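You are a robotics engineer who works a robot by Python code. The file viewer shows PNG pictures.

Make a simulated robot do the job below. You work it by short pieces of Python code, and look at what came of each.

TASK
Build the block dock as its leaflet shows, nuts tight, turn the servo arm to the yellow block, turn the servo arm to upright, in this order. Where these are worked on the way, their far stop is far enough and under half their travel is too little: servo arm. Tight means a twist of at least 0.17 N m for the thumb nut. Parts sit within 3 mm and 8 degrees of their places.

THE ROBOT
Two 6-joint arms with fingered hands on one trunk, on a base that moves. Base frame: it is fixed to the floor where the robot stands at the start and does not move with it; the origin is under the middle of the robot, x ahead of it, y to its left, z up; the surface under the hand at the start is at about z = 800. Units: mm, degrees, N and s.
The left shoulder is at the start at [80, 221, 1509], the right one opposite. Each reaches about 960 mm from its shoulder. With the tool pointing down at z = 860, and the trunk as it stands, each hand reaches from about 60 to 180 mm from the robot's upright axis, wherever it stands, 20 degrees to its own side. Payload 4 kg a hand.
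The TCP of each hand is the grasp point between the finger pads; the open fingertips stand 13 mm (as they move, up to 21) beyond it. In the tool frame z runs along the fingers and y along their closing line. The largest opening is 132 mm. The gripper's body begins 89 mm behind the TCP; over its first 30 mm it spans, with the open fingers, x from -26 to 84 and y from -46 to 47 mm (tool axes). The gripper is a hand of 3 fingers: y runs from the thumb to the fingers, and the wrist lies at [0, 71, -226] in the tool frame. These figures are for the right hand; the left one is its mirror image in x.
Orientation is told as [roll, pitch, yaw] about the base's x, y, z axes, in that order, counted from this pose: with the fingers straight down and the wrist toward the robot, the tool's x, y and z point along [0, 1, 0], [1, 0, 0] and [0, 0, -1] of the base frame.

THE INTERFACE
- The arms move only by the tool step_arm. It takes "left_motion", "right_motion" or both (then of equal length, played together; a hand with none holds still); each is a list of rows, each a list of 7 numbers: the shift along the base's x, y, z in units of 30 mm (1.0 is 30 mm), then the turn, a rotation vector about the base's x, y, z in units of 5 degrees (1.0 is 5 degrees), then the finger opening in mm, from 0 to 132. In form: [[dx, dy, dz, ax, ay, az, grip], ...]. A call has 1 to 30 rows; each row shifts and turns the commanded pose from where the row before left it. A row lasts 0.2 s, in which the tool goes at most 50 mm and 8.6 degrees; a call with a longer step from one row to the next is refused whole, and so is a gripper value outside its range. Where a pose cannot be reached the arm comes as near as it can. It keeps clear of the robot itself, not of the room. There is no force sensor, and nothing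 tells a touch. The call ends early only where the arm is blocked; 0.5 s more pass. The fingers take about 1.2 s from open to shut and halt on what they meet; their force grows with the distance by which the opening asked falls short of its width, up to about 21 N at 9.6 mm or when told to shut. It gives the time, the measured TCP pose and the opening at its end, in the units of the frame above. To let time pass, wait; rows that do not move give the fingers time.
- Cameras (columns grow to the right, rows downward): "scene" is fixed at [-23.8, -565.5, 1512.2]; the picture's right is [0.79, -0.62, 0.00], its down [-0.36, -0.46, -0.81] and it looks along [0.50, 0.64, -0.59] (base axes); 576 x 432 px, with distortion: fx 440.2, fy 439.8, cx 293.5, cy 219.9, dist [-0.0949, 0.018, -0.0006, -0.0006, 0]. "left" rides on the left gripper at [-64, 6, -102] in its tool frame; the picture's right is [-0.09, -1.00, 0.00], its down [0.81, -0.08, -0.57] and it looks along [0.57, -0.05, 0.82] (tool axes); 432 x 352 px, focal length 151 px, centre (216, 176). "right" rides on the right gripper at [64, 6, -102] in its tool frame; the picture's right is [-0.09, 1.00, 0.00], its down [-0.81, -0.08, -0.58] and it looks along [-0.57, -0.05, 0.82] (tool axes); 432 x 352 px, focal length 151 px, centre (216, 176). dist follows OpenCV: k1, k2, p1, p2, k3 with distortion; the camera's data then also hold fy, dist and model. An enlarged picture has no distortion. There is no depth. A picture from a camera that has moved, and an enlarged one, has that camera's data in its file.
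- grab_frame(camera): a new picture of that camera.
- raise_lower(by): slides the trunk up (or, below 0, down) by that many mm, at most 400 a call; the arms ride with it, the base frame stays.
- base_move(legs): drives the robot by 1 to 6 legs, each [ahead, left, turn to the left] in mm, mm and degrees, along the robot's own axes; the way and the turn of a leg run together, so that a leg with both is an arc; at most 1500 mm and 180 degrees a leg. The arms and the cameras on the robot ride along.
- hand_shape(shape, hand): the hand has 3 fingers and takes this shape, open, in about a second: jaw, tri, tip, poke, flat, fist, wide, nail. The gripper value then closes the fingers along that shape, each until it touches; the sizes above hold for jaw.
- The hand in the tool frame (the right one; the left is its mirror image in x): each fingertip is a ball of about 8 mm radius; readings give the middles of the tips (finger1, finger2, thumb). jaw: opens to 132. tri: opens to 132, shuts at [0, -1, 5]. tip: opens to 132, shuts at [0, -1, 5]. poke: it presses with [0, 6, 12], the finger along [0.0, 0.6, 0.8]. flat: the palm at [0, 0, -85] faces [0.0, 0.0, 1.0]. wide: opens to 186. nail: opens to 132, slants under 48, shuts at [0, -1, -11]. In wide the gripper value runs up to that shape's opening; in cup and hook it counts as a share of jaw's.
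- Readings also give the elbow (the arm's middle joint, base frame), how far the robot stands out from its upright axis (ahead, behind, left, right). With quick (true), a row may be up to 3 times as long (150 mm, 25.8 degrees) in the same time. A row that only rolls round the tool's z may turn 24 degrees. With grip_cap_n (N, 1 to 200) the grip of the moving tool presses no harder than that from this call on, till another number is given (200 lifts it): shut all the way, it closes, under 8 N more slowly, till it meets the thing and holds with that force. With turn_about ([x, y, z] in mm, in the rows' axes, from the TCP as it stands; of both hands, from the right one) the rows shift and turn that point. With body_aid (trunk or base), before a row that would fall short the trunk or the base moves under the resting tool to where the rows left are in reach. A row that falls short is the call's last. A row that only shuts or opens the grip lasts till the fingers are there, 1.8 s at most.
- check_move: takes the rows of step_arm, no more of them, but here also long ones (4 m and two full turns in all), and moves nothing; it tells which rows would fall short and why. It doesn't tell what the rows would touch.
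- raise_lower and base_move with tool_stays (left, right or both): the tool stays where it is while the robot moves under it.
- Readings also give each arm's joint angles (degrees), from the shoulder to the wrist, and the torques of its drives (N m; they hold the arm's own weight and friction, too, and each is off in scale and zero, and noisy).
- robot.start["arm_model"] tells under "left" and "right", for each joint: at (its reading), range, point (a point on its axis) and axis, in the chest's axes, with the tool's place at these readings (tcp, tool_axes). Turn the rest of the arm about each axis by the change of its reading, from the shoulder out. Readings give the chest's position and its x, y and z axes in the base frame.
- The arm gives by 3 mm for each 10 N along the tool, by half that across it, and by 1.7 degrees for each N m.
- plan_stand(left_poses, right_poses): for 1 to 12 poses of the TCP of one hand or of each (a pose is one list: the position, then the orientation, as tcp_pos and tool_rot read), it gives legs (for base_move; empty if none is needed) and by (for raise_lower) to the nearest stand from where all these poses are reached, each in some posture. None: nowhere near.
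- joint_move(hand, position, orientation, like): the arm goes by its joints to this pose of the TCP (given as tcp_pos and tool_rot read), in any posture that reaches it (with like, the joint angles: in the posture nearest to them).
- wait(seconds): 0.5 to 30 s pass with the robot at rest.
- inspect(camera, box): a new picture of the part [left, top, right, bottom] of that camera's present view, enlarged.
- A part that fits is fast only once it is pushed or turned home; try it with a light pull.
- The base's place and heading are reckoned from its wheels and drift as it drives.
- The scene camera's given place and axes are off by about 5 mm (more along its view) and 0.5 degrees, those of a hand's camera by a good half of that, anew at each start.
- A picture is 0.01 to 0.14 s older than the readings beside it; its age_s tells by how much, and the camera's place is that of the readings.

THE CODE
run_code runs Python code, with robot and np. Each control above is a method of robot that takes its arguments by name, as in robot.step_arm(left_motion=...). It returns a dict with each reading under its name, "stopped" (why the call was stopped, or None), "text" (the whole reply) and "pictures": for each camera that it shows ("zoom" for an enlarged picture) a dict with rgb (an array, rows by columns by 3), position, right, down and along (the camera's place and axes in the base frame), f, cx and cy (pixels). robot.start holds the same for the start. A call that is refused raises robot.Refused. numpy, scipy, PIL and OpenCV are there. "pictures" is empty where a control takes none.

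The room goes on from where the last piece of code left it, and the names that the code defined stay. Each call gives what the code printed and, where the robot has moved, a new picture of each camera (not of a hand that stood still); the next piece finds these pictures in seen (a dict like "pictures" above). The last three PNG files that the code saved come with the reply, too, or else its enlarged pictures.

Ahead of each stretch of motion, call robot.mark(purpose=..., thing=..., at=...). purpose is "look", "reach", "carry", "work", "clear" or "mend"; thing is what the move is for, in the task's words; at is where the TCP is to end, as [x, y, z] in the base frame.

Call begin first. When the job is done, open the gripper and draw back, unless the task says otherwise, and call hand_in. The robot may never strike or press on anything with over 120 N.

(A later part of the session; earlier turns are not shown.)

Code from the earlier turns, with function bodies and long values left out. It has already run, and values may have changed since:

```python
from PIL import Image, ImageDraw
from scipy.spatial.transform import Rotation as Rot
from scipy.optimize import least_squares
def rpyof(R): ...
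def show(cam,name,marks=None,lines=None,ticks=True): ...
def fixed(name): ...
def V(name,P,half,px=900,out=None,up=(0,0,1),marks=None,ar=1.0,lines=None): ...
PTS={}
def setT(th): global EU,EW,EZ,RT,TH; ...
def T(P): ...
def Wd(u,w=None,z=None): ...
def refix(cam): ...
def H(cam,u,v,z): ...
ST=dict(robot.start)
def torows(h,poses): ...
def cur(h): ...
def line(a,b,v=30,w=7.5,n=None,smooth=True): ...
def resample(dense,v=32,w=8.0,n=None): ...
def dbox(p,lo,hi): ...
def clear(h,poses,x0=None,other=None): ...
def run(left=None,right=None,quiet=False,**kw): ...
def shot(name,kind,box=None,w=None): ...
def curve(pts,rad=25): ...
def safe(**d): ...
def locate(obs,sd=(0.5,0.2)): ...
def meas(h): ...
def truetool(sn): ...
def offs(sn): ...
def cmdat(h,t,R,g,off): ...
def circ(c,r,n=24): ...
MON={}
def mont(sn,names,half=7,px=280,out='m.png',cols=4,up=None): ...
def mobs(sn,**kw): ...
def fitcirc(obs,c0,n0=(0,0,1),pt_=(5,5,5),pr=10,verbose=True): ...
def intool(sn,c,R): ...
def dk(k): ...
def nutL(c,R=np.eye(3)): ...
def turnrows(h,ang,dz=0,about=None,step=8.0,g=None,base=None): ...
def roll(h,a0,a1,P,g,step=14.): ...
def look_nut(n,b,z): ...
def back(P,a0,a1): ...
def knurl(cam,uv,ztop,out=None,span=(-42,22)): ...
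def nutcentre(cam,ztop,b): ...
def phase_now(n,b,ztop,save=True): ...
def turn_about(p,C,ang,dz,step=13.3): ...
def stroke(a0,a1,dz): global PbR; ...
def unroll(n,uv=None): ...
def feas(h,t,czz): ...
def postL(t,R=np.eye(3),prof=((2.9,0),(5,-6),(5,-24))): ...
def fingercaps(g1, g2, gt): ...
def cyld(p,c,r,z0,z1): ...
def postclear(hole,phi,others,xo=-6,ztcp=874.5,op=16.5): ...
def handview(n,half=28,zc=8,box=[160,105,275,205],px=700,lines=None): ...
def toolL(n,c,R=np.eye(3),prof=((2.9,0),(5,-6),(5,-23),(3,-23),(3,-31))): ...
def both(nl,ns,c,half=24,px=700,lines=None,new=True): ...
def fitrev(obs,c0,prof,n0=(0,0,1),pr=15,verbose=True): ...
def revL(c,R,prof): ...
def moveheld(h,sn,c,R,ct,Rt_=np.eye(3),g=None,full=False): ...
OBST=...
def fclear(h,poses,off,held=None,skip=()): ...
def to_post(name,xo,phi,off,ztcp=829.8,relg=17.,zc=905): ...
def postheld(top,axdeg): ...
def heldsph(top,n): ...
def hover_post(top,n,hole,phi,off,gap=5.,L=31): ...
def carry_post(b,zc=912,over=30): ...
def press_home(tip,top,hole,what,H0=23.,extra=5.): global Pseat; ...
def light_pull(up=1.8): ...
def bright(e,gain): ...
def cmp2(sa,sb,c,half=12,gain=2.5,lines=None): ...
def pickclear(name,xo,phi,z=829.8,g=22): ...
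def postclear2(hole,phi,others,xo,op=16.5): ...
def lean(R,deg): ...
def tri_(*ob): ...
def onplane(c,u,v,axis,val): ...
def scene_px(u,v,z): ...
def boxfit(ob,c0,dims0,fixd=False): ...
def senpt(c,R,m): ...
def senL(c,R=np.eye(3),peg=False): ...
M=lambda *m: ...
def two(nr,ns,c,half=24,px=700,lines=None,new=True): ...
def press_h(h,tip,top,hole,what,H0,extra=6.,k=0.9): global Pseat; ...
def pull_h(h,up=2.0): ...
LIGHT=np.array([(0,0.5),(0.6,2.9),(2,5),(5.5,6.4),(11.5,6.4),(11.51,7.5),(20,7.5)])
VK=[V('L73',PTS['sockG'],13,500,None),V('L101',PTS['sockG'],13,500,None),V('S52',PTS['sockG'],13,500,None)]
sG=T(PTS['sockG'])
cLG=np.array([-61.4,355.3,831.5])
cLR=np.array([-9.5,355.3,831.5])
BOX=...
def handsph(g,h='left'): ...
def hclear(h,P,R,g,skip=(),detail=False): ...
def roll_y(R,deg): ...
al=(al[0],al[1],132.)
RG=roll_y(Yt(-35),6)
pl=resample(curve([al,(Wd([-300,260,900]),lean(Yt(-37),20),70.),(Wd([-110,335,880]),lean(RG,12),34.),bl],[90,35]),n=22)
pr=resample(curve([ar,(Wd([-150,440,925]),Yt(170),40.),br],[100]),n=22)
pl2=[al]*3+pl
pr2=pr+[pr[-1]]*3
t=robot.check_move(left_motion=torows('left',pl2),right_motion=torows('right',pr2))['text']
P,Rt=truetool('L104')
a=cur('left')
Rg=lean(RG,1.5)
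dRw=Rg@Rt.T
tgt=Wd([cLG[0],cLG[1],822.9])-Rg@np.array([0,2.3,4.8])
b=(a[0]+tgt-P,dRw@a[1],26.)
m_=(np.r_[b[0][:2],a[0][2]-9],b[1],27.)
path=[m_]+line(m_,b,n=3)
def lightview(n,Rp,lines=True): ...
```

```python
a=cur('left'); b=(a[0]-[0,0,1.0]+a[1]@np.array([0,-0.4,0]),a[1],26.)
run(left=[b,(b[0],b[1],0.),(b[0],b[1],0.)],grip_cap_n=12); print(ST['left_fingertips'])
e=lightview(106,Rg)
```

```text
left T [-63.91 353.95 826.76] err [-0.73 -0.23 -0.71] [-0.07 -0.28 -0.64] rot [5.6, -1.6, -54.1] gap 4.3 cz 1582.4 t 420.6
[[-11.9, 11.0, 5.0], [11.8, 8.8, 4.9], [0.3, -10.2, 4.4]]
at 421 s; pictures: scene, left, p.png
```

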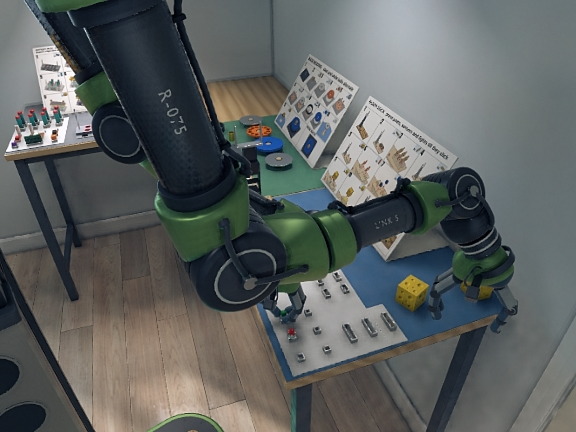

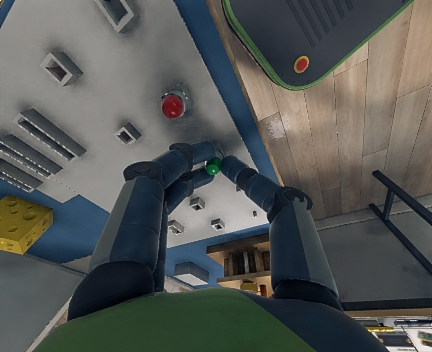

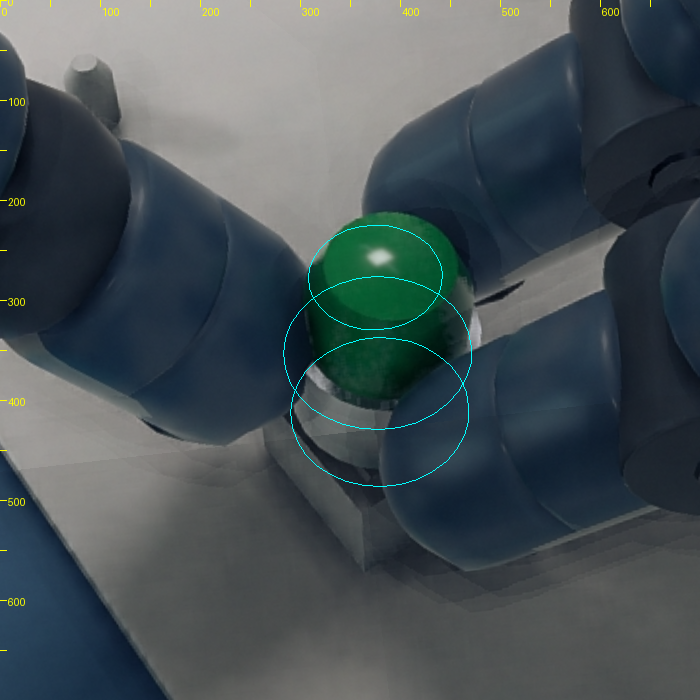

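```python
a=cur('left'); del OBST['lg']
offS=np.array([-0.5,-1.2,0.3])
# light in the tool frame: top about 2 mm higher than at the pick
ltop=np.array([0,2.3,4.8])+Rg.T@np.array([0,0,8.6+2.0])+[0,1.0,0]
Rh=lean(a[1],1.5)
b=cmdat('left',sG+[0,0,20+9+4]-T(Rh@ltop),Rh,0,offS)
up1=(a[0]+[0,0,6],a[1],0.); up2=(a[0]+[0,0,15],a[1],0.)
w1=(Wd([-110,350,900]),lean(a[1],12),0.); w2=(Wd([-412,347,905]),lean(a[1],6),0.); w3=(np.r_[b[0][:2],872]+Wd([2,-2,0]),Rh,0.)
path=[up1,up2]+resample(curve([up2,w1,w2,w3,b],[45,26,12]),v=28)[1:]
print(np.array([T(p[0]) for p in path]).round(0)); xs=clear('left',path); print(np.array(xs)[:,4].round(0))
dense=[q for p,p2 in zip(path[:-1],path[1:]) for q in line(p,p2,n=3,smooth=False)]
print(min(hclear('left',T(p[0])+offS,p[1],4) for p in dense[5:]))
heldL=np.array([[0,3,z,7.6] for z in (0,6,11)]+[[0,3,19,5]],float); c_=fclear('left',path,offS,heldL); ok=safe(left=path); print(ok)
print(min((dbox(heldL[:,:3]@(RT.T@p[1]).T+T(p[0]),*BOX['deck'])-heldL[:,3]).min() for p in dense))
```

```text
[[ -63.  354.  833.]
 [ -63.  354.  842.]
 [ -82.  353.  865.]
 [-101.  351.  884.]
 [-125.  350.  896.]
 [-151.  350.  901.]
 [-178.  349.  901.]
 [-205.  349.  902.]
 [-232.  349.  902.]
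 [-258.  349.  902.]
 [-285.  348.  903.]
 [-312.  348.  903.]
 [-339.  348.  904.]
 [-366.  347.  904.]
 [-392.  347.  904.]
 [-417.  350.  896.]
 [-435.  357.  877.]
 [-440.  361.  858.]
 [-441.  362.  849.]]
left 19 rows {'servo': -16, 'leaf': 244, 'low': 818, 'arm': 81} end q [  2.  11.  60. -33. -90. -48.]  []
[-103. -105. -108. -109. -109. -109. -109. -108. -107. -107. -105. -104. -103. -102. -100.  -98.  -95.  -92.  -90.]
(12.5, 'house')
finger clearance (9.5, 'S_sm', 10)
True
24.53162113691722
at 421 s; pictures: scene
```

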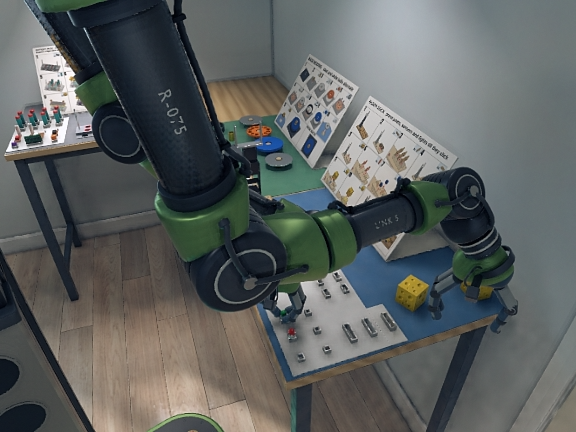

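```python
def sphL(sn,P,R,h,sel=slice(-11,None)):
    cp=fixed(sn)[0]['position']; out=[]
    for x,y,z,r in handsph(20,h)[sel]:
        c=P+R@np.array([x,y,z]); d=c-cp; d/=np.linalg.norm(d); e1=np.cross(d,[0,0,1]); e1/=np.linalg.norm(e1); e2=np.cross(d,e1); t=np.linspace(0,2*np.pi,40)
        out.append(c+r*(np.cos(t)[:,None]*e1+np.sin(t)[:,None]*e2))
    return out
shot('S82','scene',[400,150,540,345],w=140)
P,R=meas('right'); e=V('S82',P+R@[0,20,-130],170,750,None)
im=Image.new('RGB',(1500,750)); im.paste(show(bright(e,1.6),None,lines=sphL('S82',P,R,'right')),(0,0))
P,R=truetool('L99'); e=V('S65',P+R@[0,20,-130],170,750,None); im.paste(show(bright(e,1.6),None,lines=sphL('S65',P,R,'left')),(750,0)); im.save('n.png')
P,R=truetool('L0'); print(T(P),rpyof(R)); e=V('S0',P+R@[0,20,-130],170,750,None); show(bright(e,1.6),'p.png',lines=sphL('S0',P,R,'left'))
```

```text
[-446.23145435  617.59313911  987.64814374] [ -0.10168725 -28.43683929   0.10855177]
at 421 s; pictures: n.png, p.png
```

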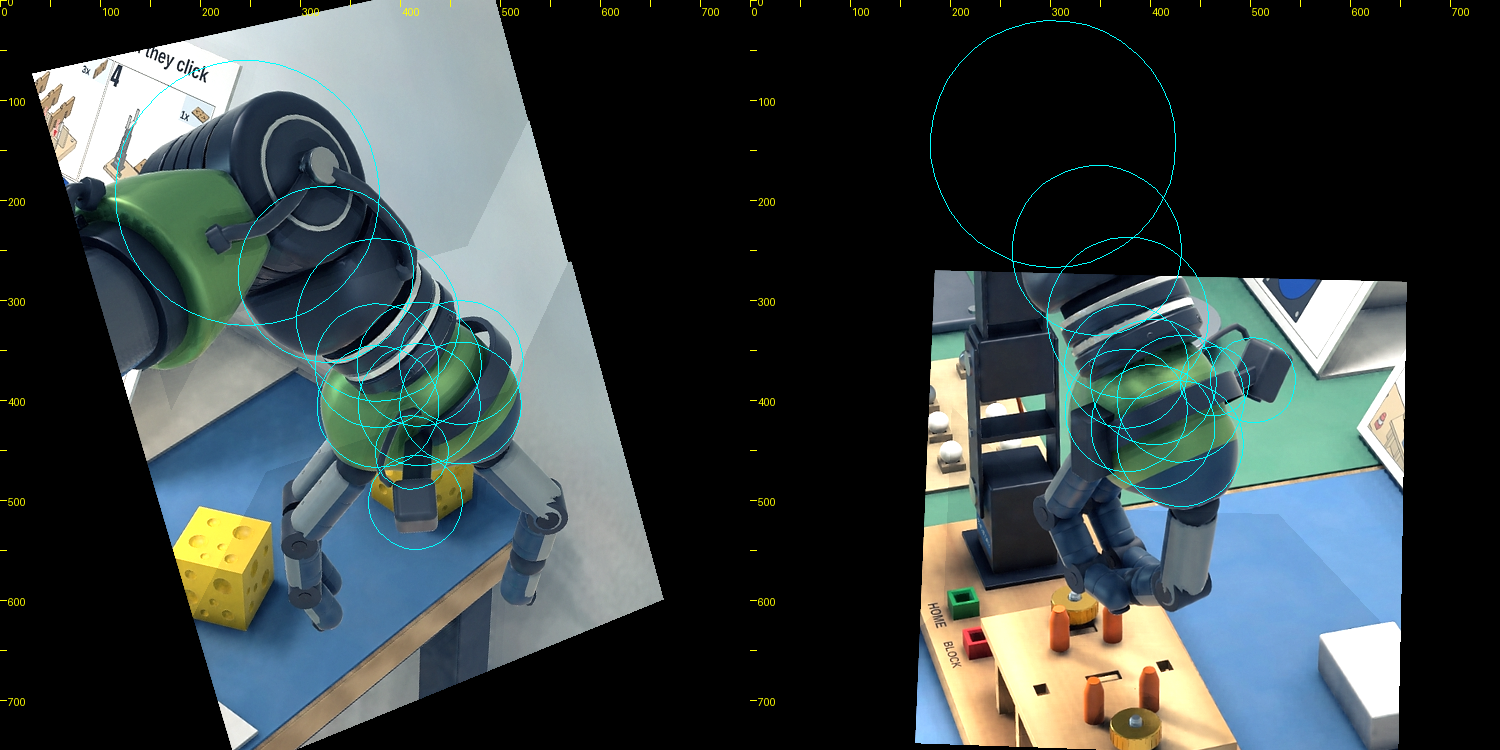

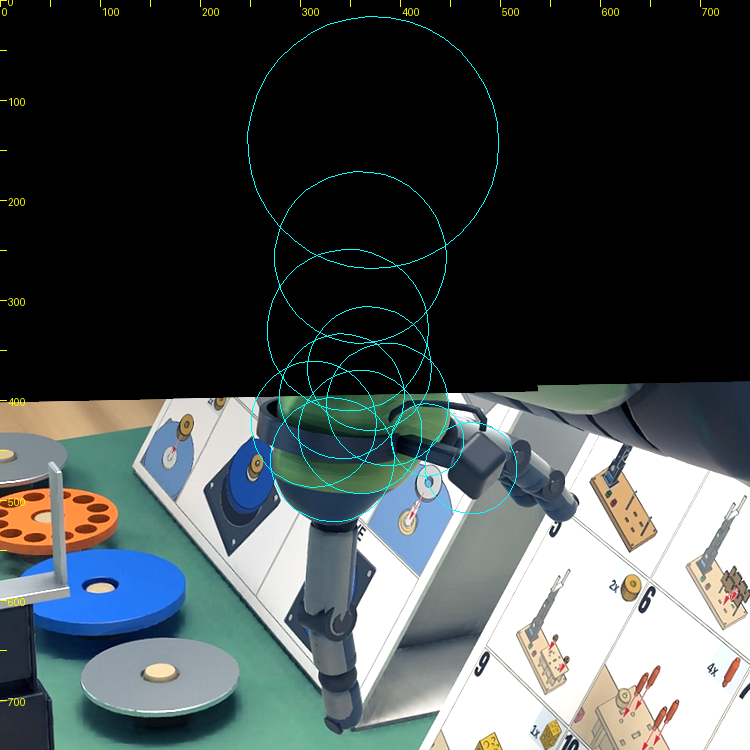

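```python
_hs=handsph
def handsph(g,h='left'): return np.vstack([_hs(g,h),[[0,-4,-130,38]]])
c_=min(hclear('left',T(p[0])+offS,p[1],4) for p in dense[5:]); print(c_, hclear('left',T(b[0])+offS-[0,0,14],b[1],22,detail=True))
if c_[0]>6:
    robot.mark(purpose='carry',thing='green light',at=(b[0]-[0,0,13]).round(0).tolist())
    run(left=path); print(ST['left_fingertips'])
    SB=[220,180,300,260]
    def bothL(nl,ns,c,half=24,px=700,lines=None,new=True):
        if new: shot('L%d'%nl,'left'); shot('S%d'%ns,'scene',SB,w=80)
        P,Rt=truetool('L%d'%nl)
        es=[V('L%d'%nl,Wd(c),half,px,None,up=Rt[:,0]),V('S%d'%ns,Wd(c),half,px,None)]
        im=Image.new('RGB',(2*px,px))
        for i,e in enumerate(es): im.paste(show(bright(e,1.3),None,lines=lines),(px*i,0))
        im.save('n.png'); return es
    es=bothL(107,83,sG+[0,0,14])
    mont('L107',['boltL','sockR','rv_mm','rv_pm',np.array(dk('h2'))+[0,0,23],dk('mm')],half=11,px=260,cols=6)
```

```text
(9.0, 'fork') {'nutL': 17, 'bL': 25, 'deck': 19, 'ribs': 23, 'sbase': 13, 'house': 15, 'brack': 11, 'upper': 17, 'fork': 16, 'plate': 9}
left T [-443.11  362.93  848.52] err [-1.96  1.38 -0.56] [-0.02 -0.12 -0.54] rot [5.8, -3.0, -54.2] gap 4.7 cz 1581.9 t 424.9
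[[-12.8, 10.2, 4.9], [11.8, 8.8, 4.9], [-0.2, -10.0, 3.1]]
at 425 s; pictures: scene, left, n.png, m.png
```

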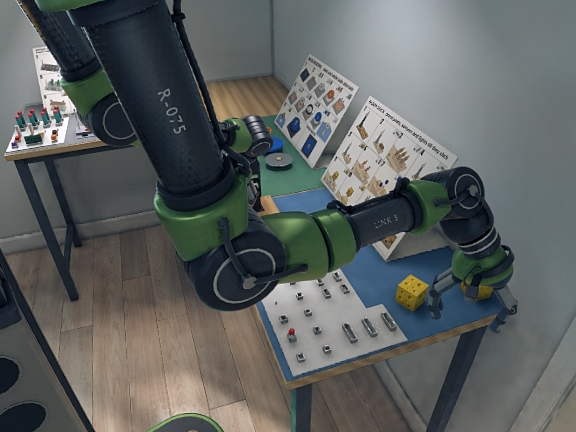

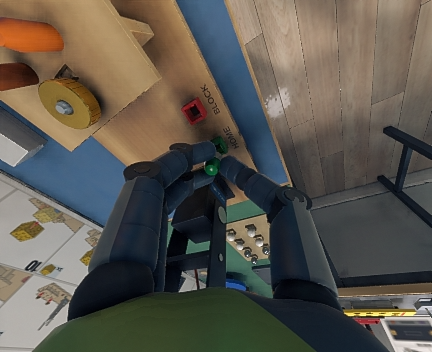

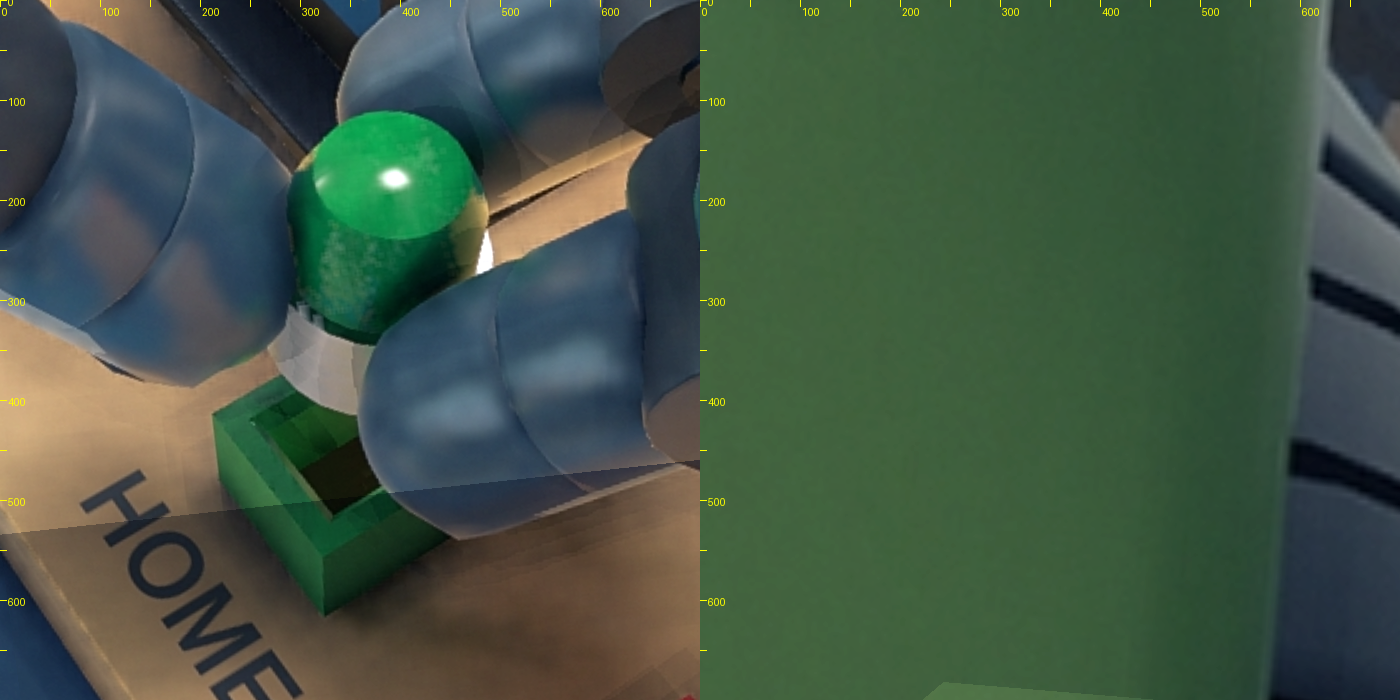

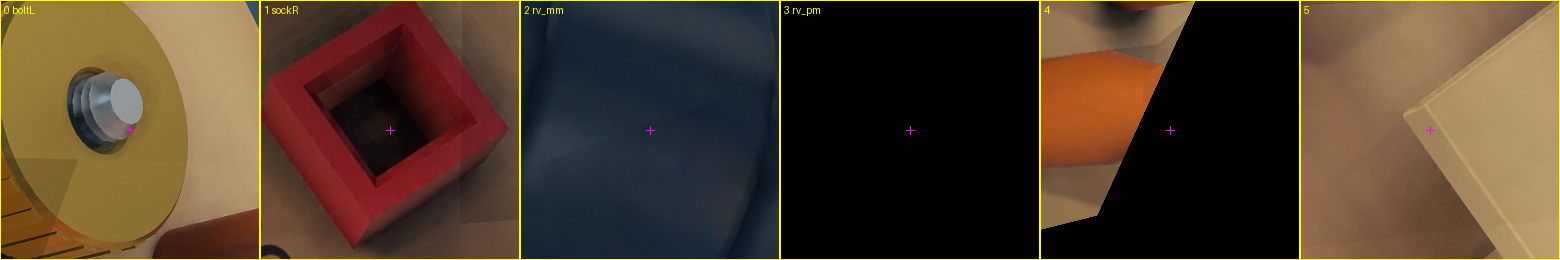

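```python
e105=V('L105',truetool('L105')[0]+truetool('L105')[1]@[0,0,8],14,700,None,up=truetool('L105')[1][:,0])
e107=V('L107',truetool('L107')[0]+truetool('L107')[1]@[0,2,6],14,700,None,up=truetool('L107')[1][:,0])
im=Image.new('RGB',(1400,700)); im.paste(show(bright(e105,1.4),None),(0,0)); im.paste(show(bright(e107,1.2),None),(700,0)); im.save('n.png')
# socket corners seen from above earlier, for size and place
cs=[H(VK[0],u,v,sG[2]) for u,v in ((408,154),(355,412),(71,356))]+[H(VK[0],u,v,sG[2]) for u,v in ((162,142),(364,180),(324,368),(118,327))]
print(np.array(cs).round(2)); print(np.mean(cs[3:],0).round(2),sG)
cs=[H(VK[1],u-500,v,sG[2]) for u,v in ((743,100),(943,251),(743,413),(543,250))]; print(np.array(cs).round(2),np.mean(cs,0).round(2))
print(tri_((VK[0],355,412),(VK[1],243,413),(VK[2],417,310)))
```

```text
[[-447.33  370.33  822.38]
 [-432.51  370.43  822.38]
 [-432.51  355.57  822.38]
 [-445.33  357.51  822.38]
 [-445.37  368.35  822.38]
 [-434.55  368.41  822.38]
 [-434.58  357.57  822.38]]
[-439.96  362.96  822.38] [-440.21504471  363.33065367  822.37641113]
[[-447.27  355.76  822.38]
 [-447.26  370.48  822.38]
 [-432.51  370.53  822.38]
 [-432.61  355.72  822.38]] [-439.91  363.12  822.38]
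[-432.38  370.57  822.78] [0.13, 0.15, 0.11]
[-432.38140863  370.57403258  822.7772027 ]
at 425 s; pictures: n.png
```

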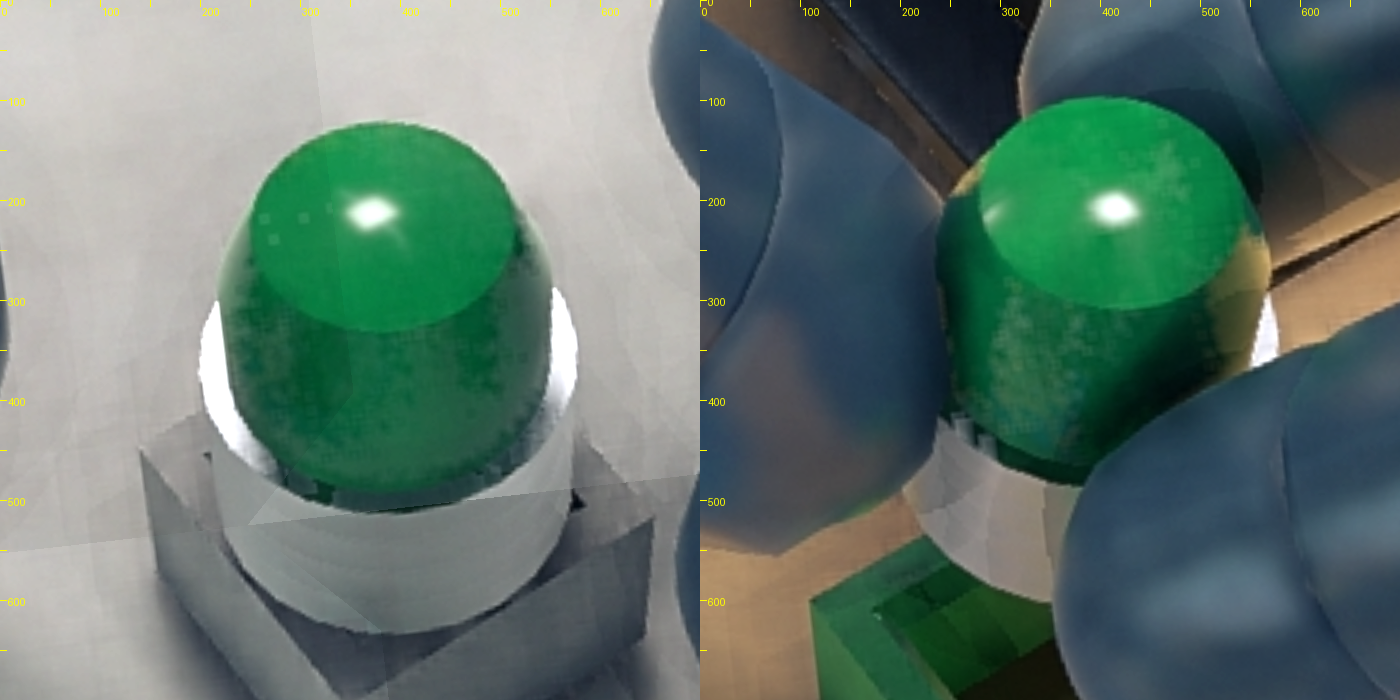

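```python
sG=np.array([-439.92,363.05,822.6]); PTS['sockG']=Wd(sG)
eR_=V('L101',PTS['sockR'],13,500,None); 
m=mobs('L107',c0=(126,101))
cR=MON['L107'][1][0]
# red socket corners from L101 for its place
show(eR_,'m0.png')
locate(m+[(es[0],213,414,sG+[-7.4,-7.4,0]),(es[0],324,555,sG+[7.4,-7.4,0]),(es[0],249,420,sG+[-5.4,-5.4,0]),(es[0],334,519,sG+[5.4,-5.4,0]),(es[0],325,616,np.array([sG[0]+7.4,sG[1]-7.4,812.75]))],sd=(2,0.2)); oL=offs('L107')
print('red socket corners',[H(refix(cR),u-260,v,sG[2]).round(2) for u,v in ((267,80),(508,128),(355,224),(302,86),(402,26),(478,122),(377,188))])
r1,r2=5.0,7.5
def ringobs(e,dome,ctop,cbot,ox=0): return [(e,u-ox,v,r1,-2) for u,v in dome]+[(e,u-ox,v,r2,-11.5) for u,v in ctop]+[(e,u-ox,v,r2,-20) for u,v in cbot]
o5=ringobs(e105,[(250,232),(517,228),(385,331),(300,311),(470,305)],[(199,365),(578,350),(390,513),(290,490),(500,480)],[(390,633),(290,607),(500,597)])
c5,R5=fitcirc(o5,cLG); intool('L105',c5,R5); print('expected',cLG, T(truetool('L105')[0]))
o7=ringobs(e107,[(980,203),(1243,205),(1120,310),(1030,284),(1200,280)],[(1279,335),(980,456),(1070,485)],[(960,559),(1050,601),(920,520)],700)
c7,R7=fitcirc(o7,sG+[0,0,33]); intool('L107',c7,R7)
```

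```text
located L107 [ 0.38 -1.54 -1.96 -0.07 -0.07  0.19] res [0.04, 0.09, 0.06, 0.14, 0.28, 0.06]
L107 true TCP [-441.23  361.52  849.08] off [-0.08 -0.02  0.  ] rot off [-0.04 -0.01 -0.73]
red socket corners [array([-409.23,  355.23,  822.6 ]), array([-394.47,  370.28,  822.6 ]), array([-394.89,  354.2 ,  822.6 ]), array([-407.19,  357.43,  822.6 ]), array([-407.02,  367.97,  822.6 ]), array([-396.34,  368.38,  822.6 ]), array([-396.39,  357.56,  822.6 ])]
centre [-63.2  356.86 833.08] tilt [0.6 1.6] sd [0.42 0.28 0.71 0.42 0.38] rms 2.57
in tool [ 0.11  1.89 -3.79] axis [4.  1.9]
expected [-61.4 355.3 831.5] [-64.44843364 355.55019875 829.25359823]
centre [-439.15  365.7   854.76] tilt [-0.8  4.3] sd [0.53 0.41 0.91 0.37 0.7 ] rms 2.02
in tool [ 1.26  4.89 -5.34] axis [2.8 6. ]
at 425 s; pictures: m0.png
```

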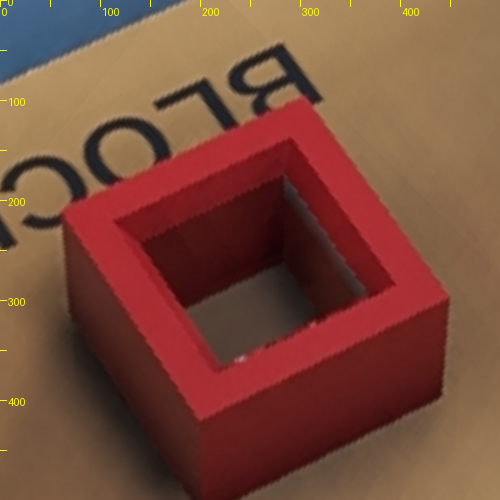

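```python
def ringres(e,pts,c,z):
    return np.array([np.linalg.norm((H(refix(e),u,v,z)-c)[:2]) for u,v in pts])
D5=[(250,232),(517,228),(385,331),(300,311),(470,305)]; T5=[(199,365),(578,350),(390,513),(290,490),(500,480)]; B5=[(390,633),(290,607),(500,597)]
def f(x):
    c=np.array([x[0],x[1],0]); return np.r_[ringres(e105,D5,c,x[2]+x[3])-x[4],ringres(e105,T5,c,x[2])-x[6],ringres(e105,B5,c,x[2]-x[5])-x[6],(x[6]-7.5)*3]
s=least_squares(f,[-63,357,821,9.5,5,8.5,7.5]); print(s.x.round(2),np.abs(s.fun).max().round(2))
sd_,r1,sb_=s.x[3],s.x[4],s.x[5]
def ringobs(e,dome,ctop,cbot,ox=0): return [(e,u-ox,v,r1,sd_) for u,v in dome]+[(e,u-ox,v,7.5,0) for u,v in ctop]+[(e,u-ox,v,7.5,-sb_) for u,v in cbot]
o7=ringobs(e107,[(980,203),(1243,205),(1120,310),(1030,284),(1200,280)],[(1279,335),(980,456),(1070,485)],[(960,559),(1050,601),(920,520)],700)
c7,R7=fitcirc(o7,sG+[0,0,21]); intool('L107',c7,R7)
LRING=lambda c,R: [Wd(circ([0,0,z],r,48)@R.T+c) for r,z in ((r1,sd_),(7.5,0),(7.5,-sb_))]
show(bright(refix(e107),1.2),'p.png',lines=LRING(c7,R7))
P,Rt=truetool('L107'); n=Rt.T@Wd(R7[:,2]); q=Rt.T@(Wd(c7)-P); print('axis at tips',(q+n*(4.5-q[2])/n[2]).round(2))
```

```text
[-63.46 356.98 822.19   8.34   5.01   8.99   7.5 ] 0.14
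centre [-439.86  365.45  844.06] tilt [-1.7  3.1] sd [0.42 0.35 0.87 0.39 0.61] rms 1.14
in tool [0.61 3.74 5.31] axis [4.2 6.1]
axis at tips [0.67 3.82 4.5 ]
at 425 s; pictures: p.png
```

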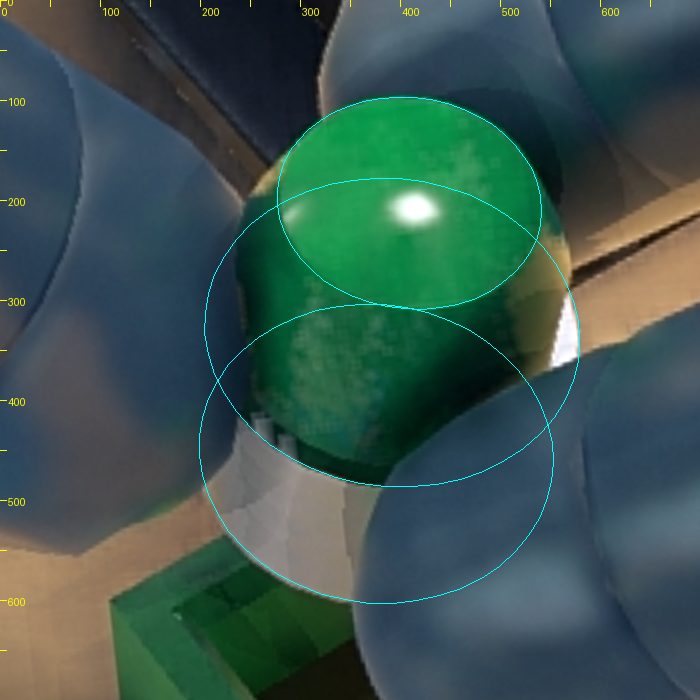

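```python
cp=T(fixed('L107')[0]['position']); d=(c7-cp)/np.linalg.norm(c7-cp); c7b=c7-0.9*d
tip=c7b-18*R7[:,2]; print('tip-socket',(tip-sG).round(2))
Rt_=Rot.from_rotvec(np.radians([-0.4,0.9,0])).as_matrix()
a=cur('left'); b=moveheld('left','L107',tip,R7,sG+[0,0,0.8],Rt_=Rt_)
print(hclear('left',T(b[0]),b[1],4,detail=True),hclear('left',T(b[0])-[0,0,10],b[1],20,detail=True))
run(left=line(a,b,n=2)); print(ST['left_fingertips'])
def socketlook(n,sc,names):
    shot('L%d'%n,'left'); P,Rt=truetool('L%d'%n)
    e=V('L%d'%n,Wd(sc+[0,0,10]),19,900,None,up=Rt[:,0]); show(bright(e,1.3),'p.png'); mont('L%d'%n,names,half=11,px=300,cols=4); return e
e8=socketlook(108,sG,['boltL','sockR'])
```

```text
tip-socket [-0.49  1.54  4.21]
{'deck': 28, 'sbase': 20, 'house': 13, 'brack': 13, 'upper': 17, 'fork': 11, 'plate': 19} {'nutL': 21, 'bL': 28, 'deck': 21, 'ribs': 25, 'sbase': 14, 'house': 15, 'brack': 11, 'upper': 17, 'fork': 11, 'plate': 8}
left T [-442.9   360.97  844.97] err [-1.38  1.47 -0.57] [-0.14 -0.12 -0.6 ] rot [4.7, -5.2, -54.1] gap 4.7 cz 1582.0 t 425.8
[[-12.8, 10.2, 4.9], [11.8, 8.8, 4.9], [0.0, -8.8, 3.0]]
at 426 s; pictures: scene, left, p.png, m.png
```

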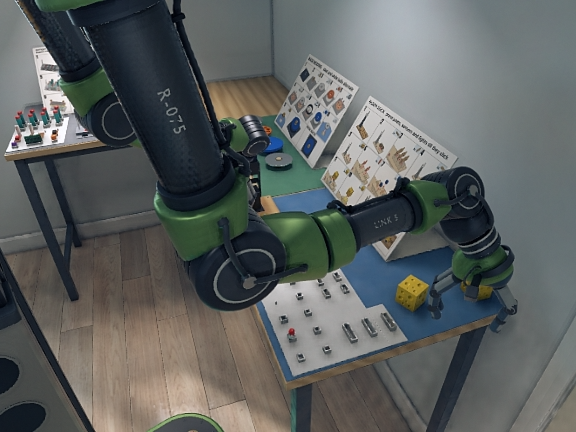

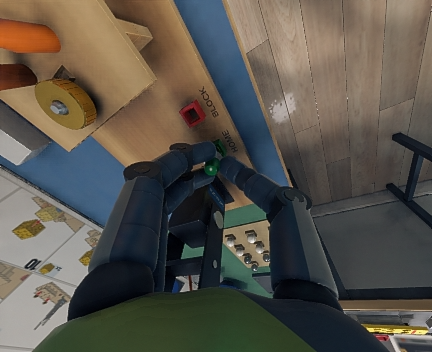

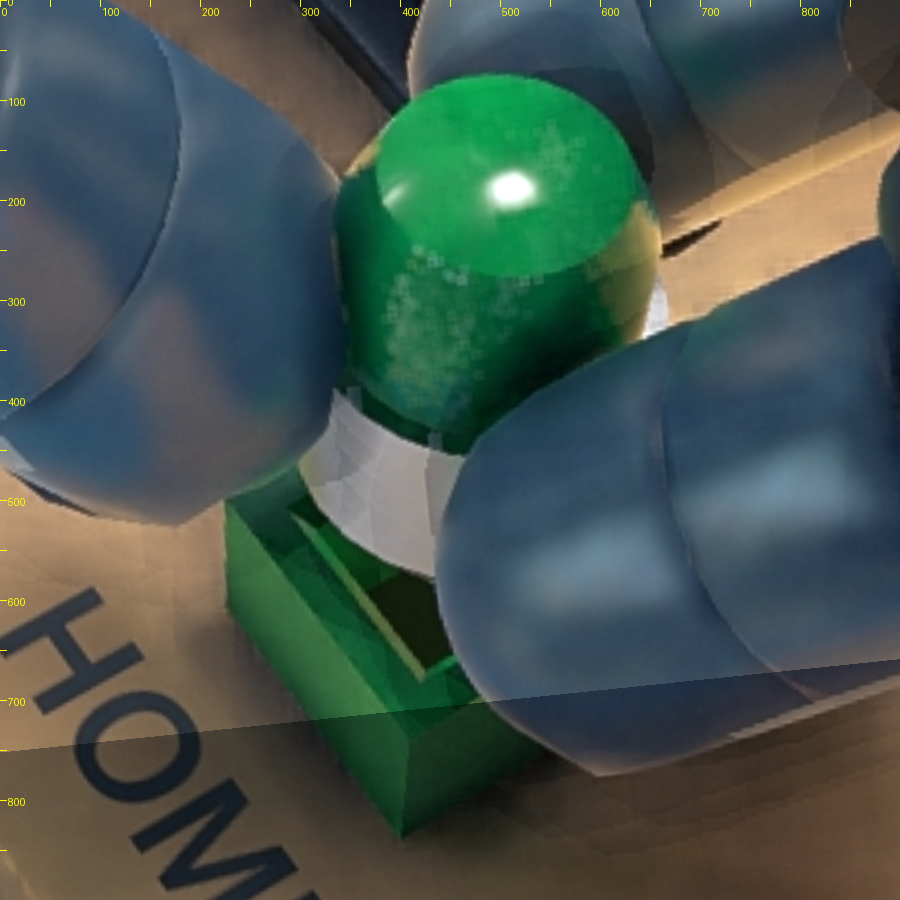

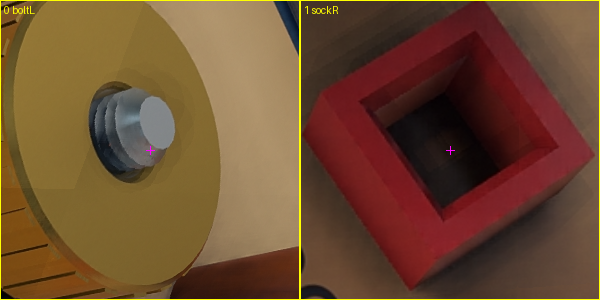

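```python
sR=np.array([-401.72,362.85,822.6]); PTS['sockR']=Wd(sR); cR=MON['L108'][1][0]
locate(mobs('L108',c0=(157,122))+[(e8,225,497,sG+[-7.4,-7.4,0]),(e8,410,740,sG+[7.4,-7.4,0]),(e8,290,512,sG+[-5.4,-5.4,0]),(e8,426,681,sG+[5.4,-5.4,0]),(e8,401,838,np.array([sG[0]+7.4,sG[1]-7.4,812.75])),
   (cR,60,103,sR+[-5.4,-5.4,0]),(cR,178,30,sR+[-5.4,5.4,0]),(cR,260,148,sR+[5.4,5.4,0]),(cR,144,222,sR+[5.4,-5.4,0])],sd=(2,0.2)); oL=offs('L108')
o8=ringobs(e8,[(377,172),(632,178),(510,277),(425,252),(590,250)],[(668,315),(380,428),(455,455)],[(360,543),(430,577),(320,505)])
c8,R8=fitcirc(o8,sG+[0,0,18]); intool('L108',c8,R8)
P,Rt=truetool('L108'); cp=T(fixed('L108')[0]['position']); d=(c8-cp)/np.linalg.norm(c8-cp)
q=Rt.T@(Wd(c8)-P); k=(q[0]-0.1)/(Rt.T@Wd(d))[0]; c8b=c8-k*d; print(k.round(2),(Rt.T@(Wd(c8b)-P)).round(2))
tip=c8b-17*R8[:,2]; print('tip-socket',(tip-sG).round(2),'collar',(c8b-sG).round(2))
```

```text
located L108 [ 0.98 -1.37 -1.21 -0.05 -0.09  0.27] res [0.01, 0.09, 0.13, 0.22, 0.11, 0.12, 0.03, 0.2, 0.04, 0.11]
L108 true TCP [-441.81  359.39  845.03] off [-0.29 -0.11 -0.51] rot off [-0.19 -0.01 -0.86]
centre [-440.52  364.09  838.88] tilt [-2.4 -2.3] sd [0.36 0.36 0.85 0.39 0.68] rms 0.93
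in tool [1.13 4.01 6.64] axis [7.9 5.8]
2.03 [0.1  4.06 4.9 ]
tip-socket [ 0.96 -0.45  0.97] collar [ 0.29  0.28 17.94]
at 426 s; pictures: none, as the robot has not moved
```

```python
im=Image.new('RGB',(1600,800)); EE=[]
for i,sn in enumerate(('L107','L108')):
    P,Rt=truetool(sn); e=V(sn,P+Rt@[0,3,6],12,800,None,up=Rt[:,0]); EE.append(e); im.paste(show(bright(e,1.5),None),(800*i,0))
im.save('n.png')
```

```text
at 426 s; pictures: n.png
```

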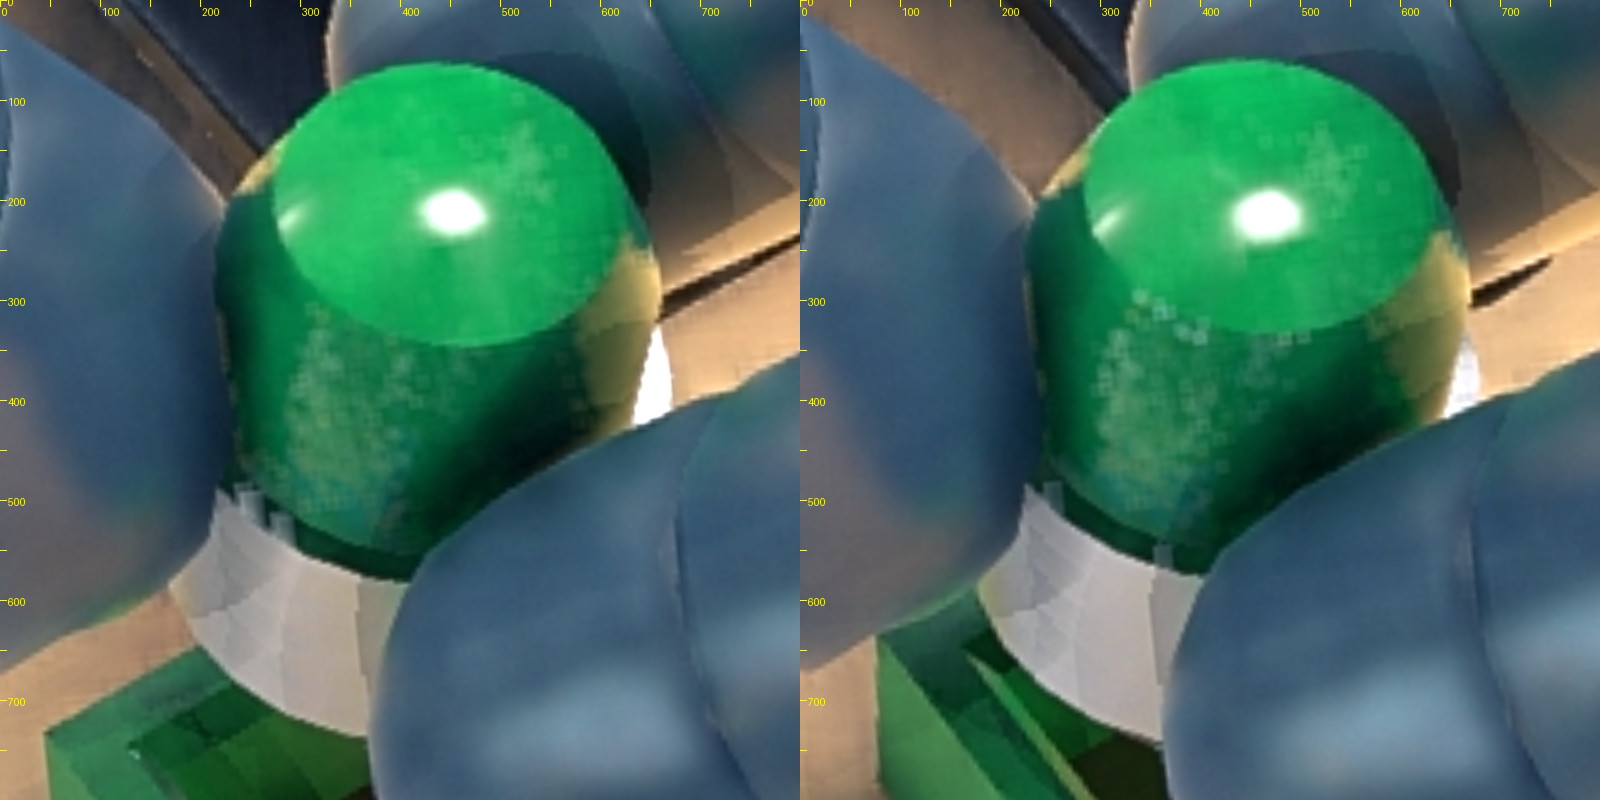

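```python
a=cur('left'); Rt_=Rot.from_rotvec(np.radians([-1.0,-0.9,0])).as_matrix()
b=moveheld('left','L108',tip,R8,sG+[0.1,0,-0.5],Rt_=Rt_)
Pseat=b[0]-[0,0,7.5]; robot.mark(purpose='work',thing='green light',at=Pseat.round(0).tolist())
path=[b]+[(b[0]+(Pseat-b[0])*f,b[1],0.) for f in (0.45,1.0)]+[(Pseat-[0,0,5*f],b[1],0.) for f in (0.55,1)]
run(left=path); print(ST['left_fingertips'],ST['left_joint torques'])
e9=socketlook(109,sG,['boltL','sockR'])
```

```text
left T [-443.07  359.91  837.66] err [-1.19  0.5   6.11] [ 0.04 -0.28 -0.69] rot [6.6, -6.0, -54.3] gap 5.9 cz 1581.5 t 427.0
[[-12.5, 10.0, 4.1], [11.7, 9.2, 4.1], [0.0, -8.8, 3.0]] [-0.61, 9.03, 0.13, 2.1, 0.18, 0.51, -0.32]
at 427 s; pictures: scene, left, p.png, m.png
```

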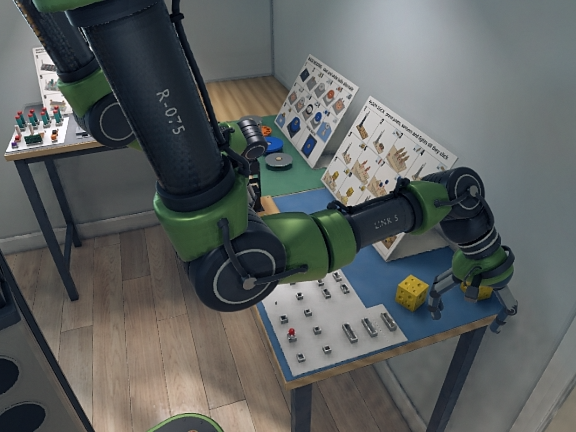

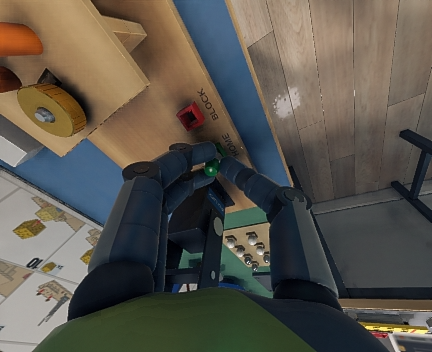

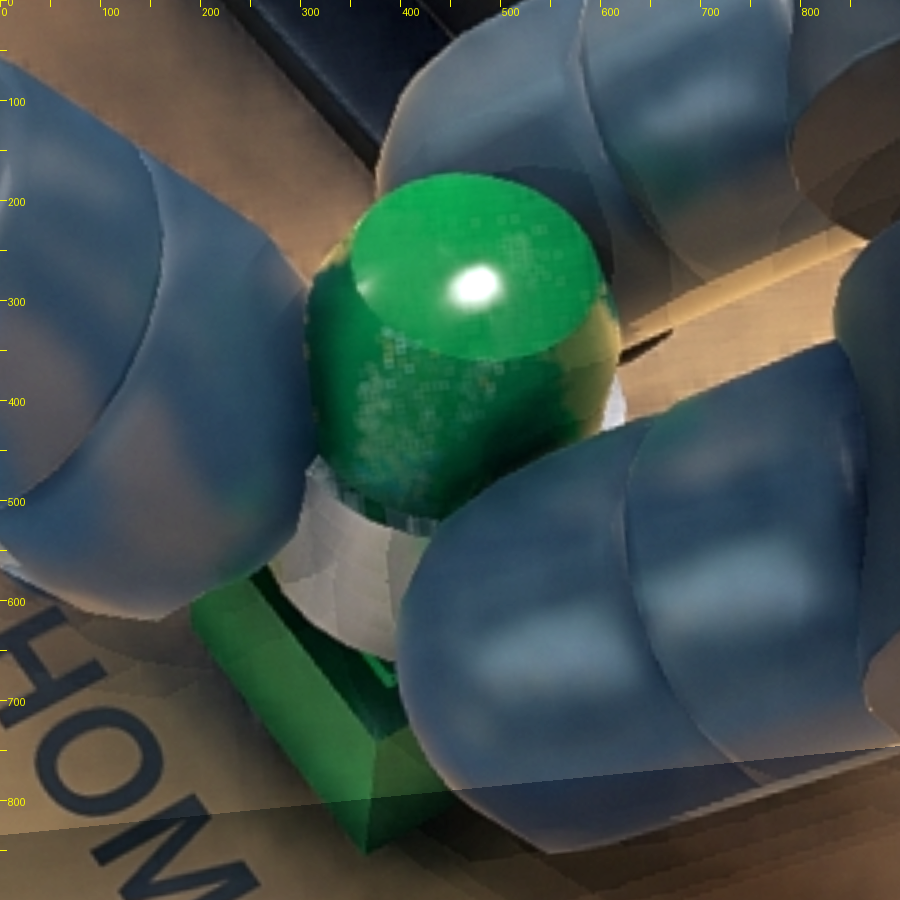

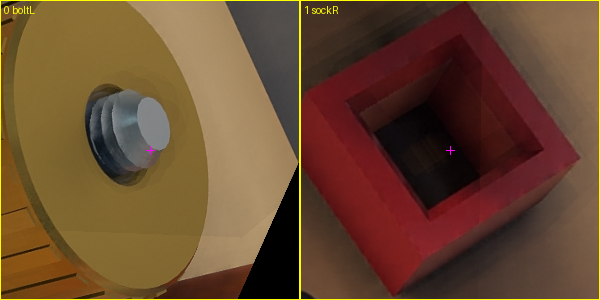

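```python
import inspect as _ins
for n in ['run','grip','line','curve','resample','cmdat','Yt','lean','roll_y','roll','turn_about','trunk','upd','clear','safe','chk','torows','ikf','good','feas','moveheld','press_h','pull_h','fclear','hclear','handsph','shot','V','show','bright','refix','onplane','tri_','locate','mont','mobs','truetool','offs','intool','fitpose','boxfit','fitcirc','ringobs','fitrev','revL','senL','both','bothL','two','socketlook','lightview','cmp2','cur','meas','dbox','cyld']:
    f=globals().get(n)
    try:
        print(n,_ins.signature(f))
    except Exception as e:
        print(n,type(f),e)
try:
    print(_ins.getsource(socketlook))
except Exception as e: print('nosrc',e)
print(cur('left'),meas('left'))
print(Pseat)
print(LRING)
print(OBST.keys(),BOX.keys())
print(PTS)
```

```text
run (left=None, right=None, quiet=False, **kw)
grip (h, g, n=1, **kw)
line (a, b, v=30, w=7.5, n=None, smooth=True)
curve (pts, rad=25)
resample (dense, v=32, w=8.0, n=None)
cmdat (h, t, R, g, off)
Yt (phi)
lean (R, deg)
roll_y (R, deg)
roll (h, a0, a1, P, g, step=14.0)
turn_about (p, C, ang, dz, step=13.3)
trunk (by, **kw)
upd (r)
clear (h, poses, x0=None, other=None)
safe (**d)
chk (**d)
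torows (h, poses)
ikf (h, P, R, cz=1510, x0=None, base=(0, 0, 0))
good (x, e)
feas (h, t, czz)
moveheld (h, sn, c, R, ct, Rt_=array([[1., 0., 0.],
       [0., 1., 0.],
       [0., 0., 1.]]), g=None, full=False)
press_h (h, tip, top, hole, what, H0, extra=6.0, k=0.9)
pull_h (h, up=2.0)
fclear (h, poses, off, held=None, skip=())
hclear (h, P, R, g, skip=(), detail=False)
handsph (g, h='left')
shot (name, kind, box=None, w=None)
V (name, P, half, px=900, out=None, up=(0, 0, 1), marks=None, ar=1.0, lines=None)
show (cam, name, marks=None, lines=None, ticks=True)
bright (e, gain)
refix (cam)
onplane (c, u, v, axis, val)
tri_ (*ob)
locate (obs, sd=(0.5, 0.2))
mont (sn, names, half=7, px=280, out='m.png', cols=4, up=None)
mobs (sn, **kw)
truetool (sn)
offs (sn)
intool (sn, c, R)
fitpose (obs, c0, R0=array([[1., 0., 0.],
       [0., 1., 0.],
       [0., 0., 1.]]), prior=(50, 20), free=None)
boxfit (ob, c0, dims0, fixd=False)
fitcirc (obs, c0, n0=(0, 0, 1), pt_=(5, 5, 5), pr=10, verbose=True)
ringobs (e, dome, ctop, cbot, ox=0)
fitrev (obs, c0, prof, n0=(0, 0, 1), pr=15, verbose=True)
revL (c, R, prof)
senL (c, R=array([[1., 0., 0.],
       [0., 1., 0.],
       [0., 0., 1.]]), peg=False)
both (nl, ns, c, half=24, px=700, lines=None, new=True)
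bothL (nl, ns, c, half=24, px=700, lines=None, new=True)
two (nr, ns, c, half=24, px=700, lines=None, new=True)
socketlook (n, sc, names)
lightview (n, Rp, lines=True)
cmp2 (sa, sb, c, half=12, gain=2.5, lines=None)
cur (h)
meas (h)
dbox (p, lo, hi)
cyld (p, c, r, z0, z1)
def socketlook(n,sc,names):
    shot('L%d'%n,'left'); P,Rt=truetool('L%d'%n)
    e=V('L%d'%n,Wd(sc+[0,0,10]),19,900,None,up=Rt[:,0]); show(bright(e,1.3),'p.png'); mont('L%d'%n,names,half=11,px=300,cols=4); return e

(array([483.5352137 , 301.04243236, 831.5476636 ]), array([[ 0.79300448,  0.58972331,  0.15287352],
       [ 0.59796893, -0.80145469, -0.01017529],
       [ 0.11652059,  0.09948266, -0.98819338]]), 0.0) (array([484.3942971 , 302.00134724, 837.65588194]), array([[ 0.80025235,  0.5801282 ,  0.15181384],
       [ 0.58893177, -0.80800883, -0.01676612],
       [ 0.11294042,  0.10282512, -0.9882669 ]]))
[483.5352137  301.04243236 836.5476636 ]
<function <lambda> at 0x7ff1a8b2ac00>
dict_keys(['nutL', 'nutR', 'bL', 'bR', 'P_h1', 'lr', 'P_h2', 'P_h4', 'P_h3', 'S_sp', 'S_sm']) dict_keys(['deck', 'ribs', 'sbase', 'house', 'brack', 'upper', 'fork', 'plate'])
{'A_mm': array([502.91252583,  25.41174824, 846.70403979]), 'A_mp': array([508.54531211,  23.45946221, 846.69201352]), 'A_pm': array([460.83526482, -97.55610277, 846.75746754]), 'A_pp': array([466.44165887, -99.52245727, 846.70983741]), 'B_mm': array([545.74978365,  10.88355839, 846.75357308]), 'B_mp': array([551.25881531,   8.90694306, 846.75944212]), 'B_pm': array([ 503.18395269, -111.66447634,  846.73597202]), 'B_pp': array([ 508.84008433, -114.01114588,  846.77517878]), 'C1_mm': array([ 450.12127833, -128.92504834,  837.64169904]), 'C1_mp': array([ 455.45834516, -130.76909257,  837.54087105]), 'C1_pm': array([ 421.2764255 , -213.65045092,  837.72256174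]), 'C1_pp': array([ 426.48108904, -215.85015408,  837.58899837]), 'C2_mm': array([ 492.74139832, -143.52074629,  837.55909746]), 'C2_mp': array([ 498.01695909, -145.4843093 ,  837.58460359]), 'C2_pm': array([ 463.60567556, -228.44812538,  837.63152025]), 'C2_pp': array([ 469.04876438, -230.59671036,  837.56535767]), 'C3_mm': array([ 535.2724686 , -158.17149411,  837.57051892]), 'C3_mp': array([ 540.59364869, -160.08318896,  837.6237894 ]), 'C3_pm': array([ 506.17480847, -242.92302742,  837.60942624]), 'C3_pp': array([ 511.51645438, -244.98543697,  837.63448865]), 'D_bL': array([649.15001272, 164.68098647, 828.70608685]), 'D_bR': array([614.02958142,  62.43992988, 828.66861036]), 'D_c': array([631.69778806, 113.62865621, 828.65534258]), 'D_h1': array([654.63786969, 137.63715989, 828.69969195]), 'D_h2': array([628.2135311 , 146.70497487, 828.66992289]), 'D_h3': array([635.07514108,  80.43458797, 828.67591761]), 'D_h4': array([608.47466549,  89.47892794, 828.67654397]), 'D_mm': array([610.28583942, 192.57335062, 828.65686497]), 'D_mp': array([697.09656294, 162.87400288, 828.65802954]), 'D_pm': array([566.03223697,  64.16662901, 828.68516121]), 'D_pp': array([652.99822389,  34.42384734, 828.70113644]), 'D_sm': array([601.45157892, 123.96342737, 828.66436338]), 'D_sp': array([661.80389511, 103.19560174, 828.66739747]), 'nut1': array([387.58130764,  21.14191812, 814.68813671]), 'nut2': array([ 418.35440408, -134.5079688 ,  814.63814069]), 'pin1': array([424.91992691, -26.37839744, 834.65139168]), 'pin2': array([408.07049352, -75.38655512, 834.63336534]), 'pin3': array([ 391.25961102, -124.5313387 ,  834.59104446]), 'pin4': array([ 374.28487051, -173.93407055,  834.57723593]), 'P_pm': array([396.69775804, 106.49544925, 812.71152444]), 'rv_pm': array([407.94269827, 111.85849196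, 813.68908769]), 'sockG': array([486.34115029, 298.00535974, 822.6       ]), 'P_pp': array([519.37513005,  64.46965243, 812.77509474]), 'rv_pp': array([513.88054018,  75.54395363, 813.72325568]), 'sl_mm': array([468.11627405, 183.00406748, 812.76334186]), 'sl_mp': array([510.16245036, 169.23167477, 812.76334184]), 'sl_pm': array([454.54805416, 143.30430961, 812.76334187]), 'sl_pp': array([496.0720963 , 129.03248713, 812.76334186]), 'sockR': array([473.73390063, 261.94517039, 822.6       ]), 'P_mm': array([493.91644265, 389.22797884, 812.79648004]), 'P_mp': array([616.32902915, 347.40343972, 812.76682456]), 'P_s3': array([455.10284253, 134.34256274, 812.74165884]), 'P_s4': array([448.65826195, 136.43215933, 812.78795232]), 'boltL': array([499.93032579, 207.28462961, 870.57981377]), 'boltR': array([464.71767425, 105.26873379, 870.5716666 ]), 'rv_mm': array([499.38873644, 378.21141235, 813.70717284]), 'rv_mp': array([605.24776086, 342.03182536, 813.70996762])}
at 427 s; pictures: none, as the robot has not moved
```

```python
print([ (x[1],x[2],x[3]) for x in MON['L109']])
show(bright(e9,1.3),'p.png')
mont('L109',[x[3] for x in MON['L109']],half=11,px=300,cols=4)
```

```text
[(0, 0, 'boltL'), (300, 0, 'sockR')]
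at 427 s; pictures: p.png, m.png
```

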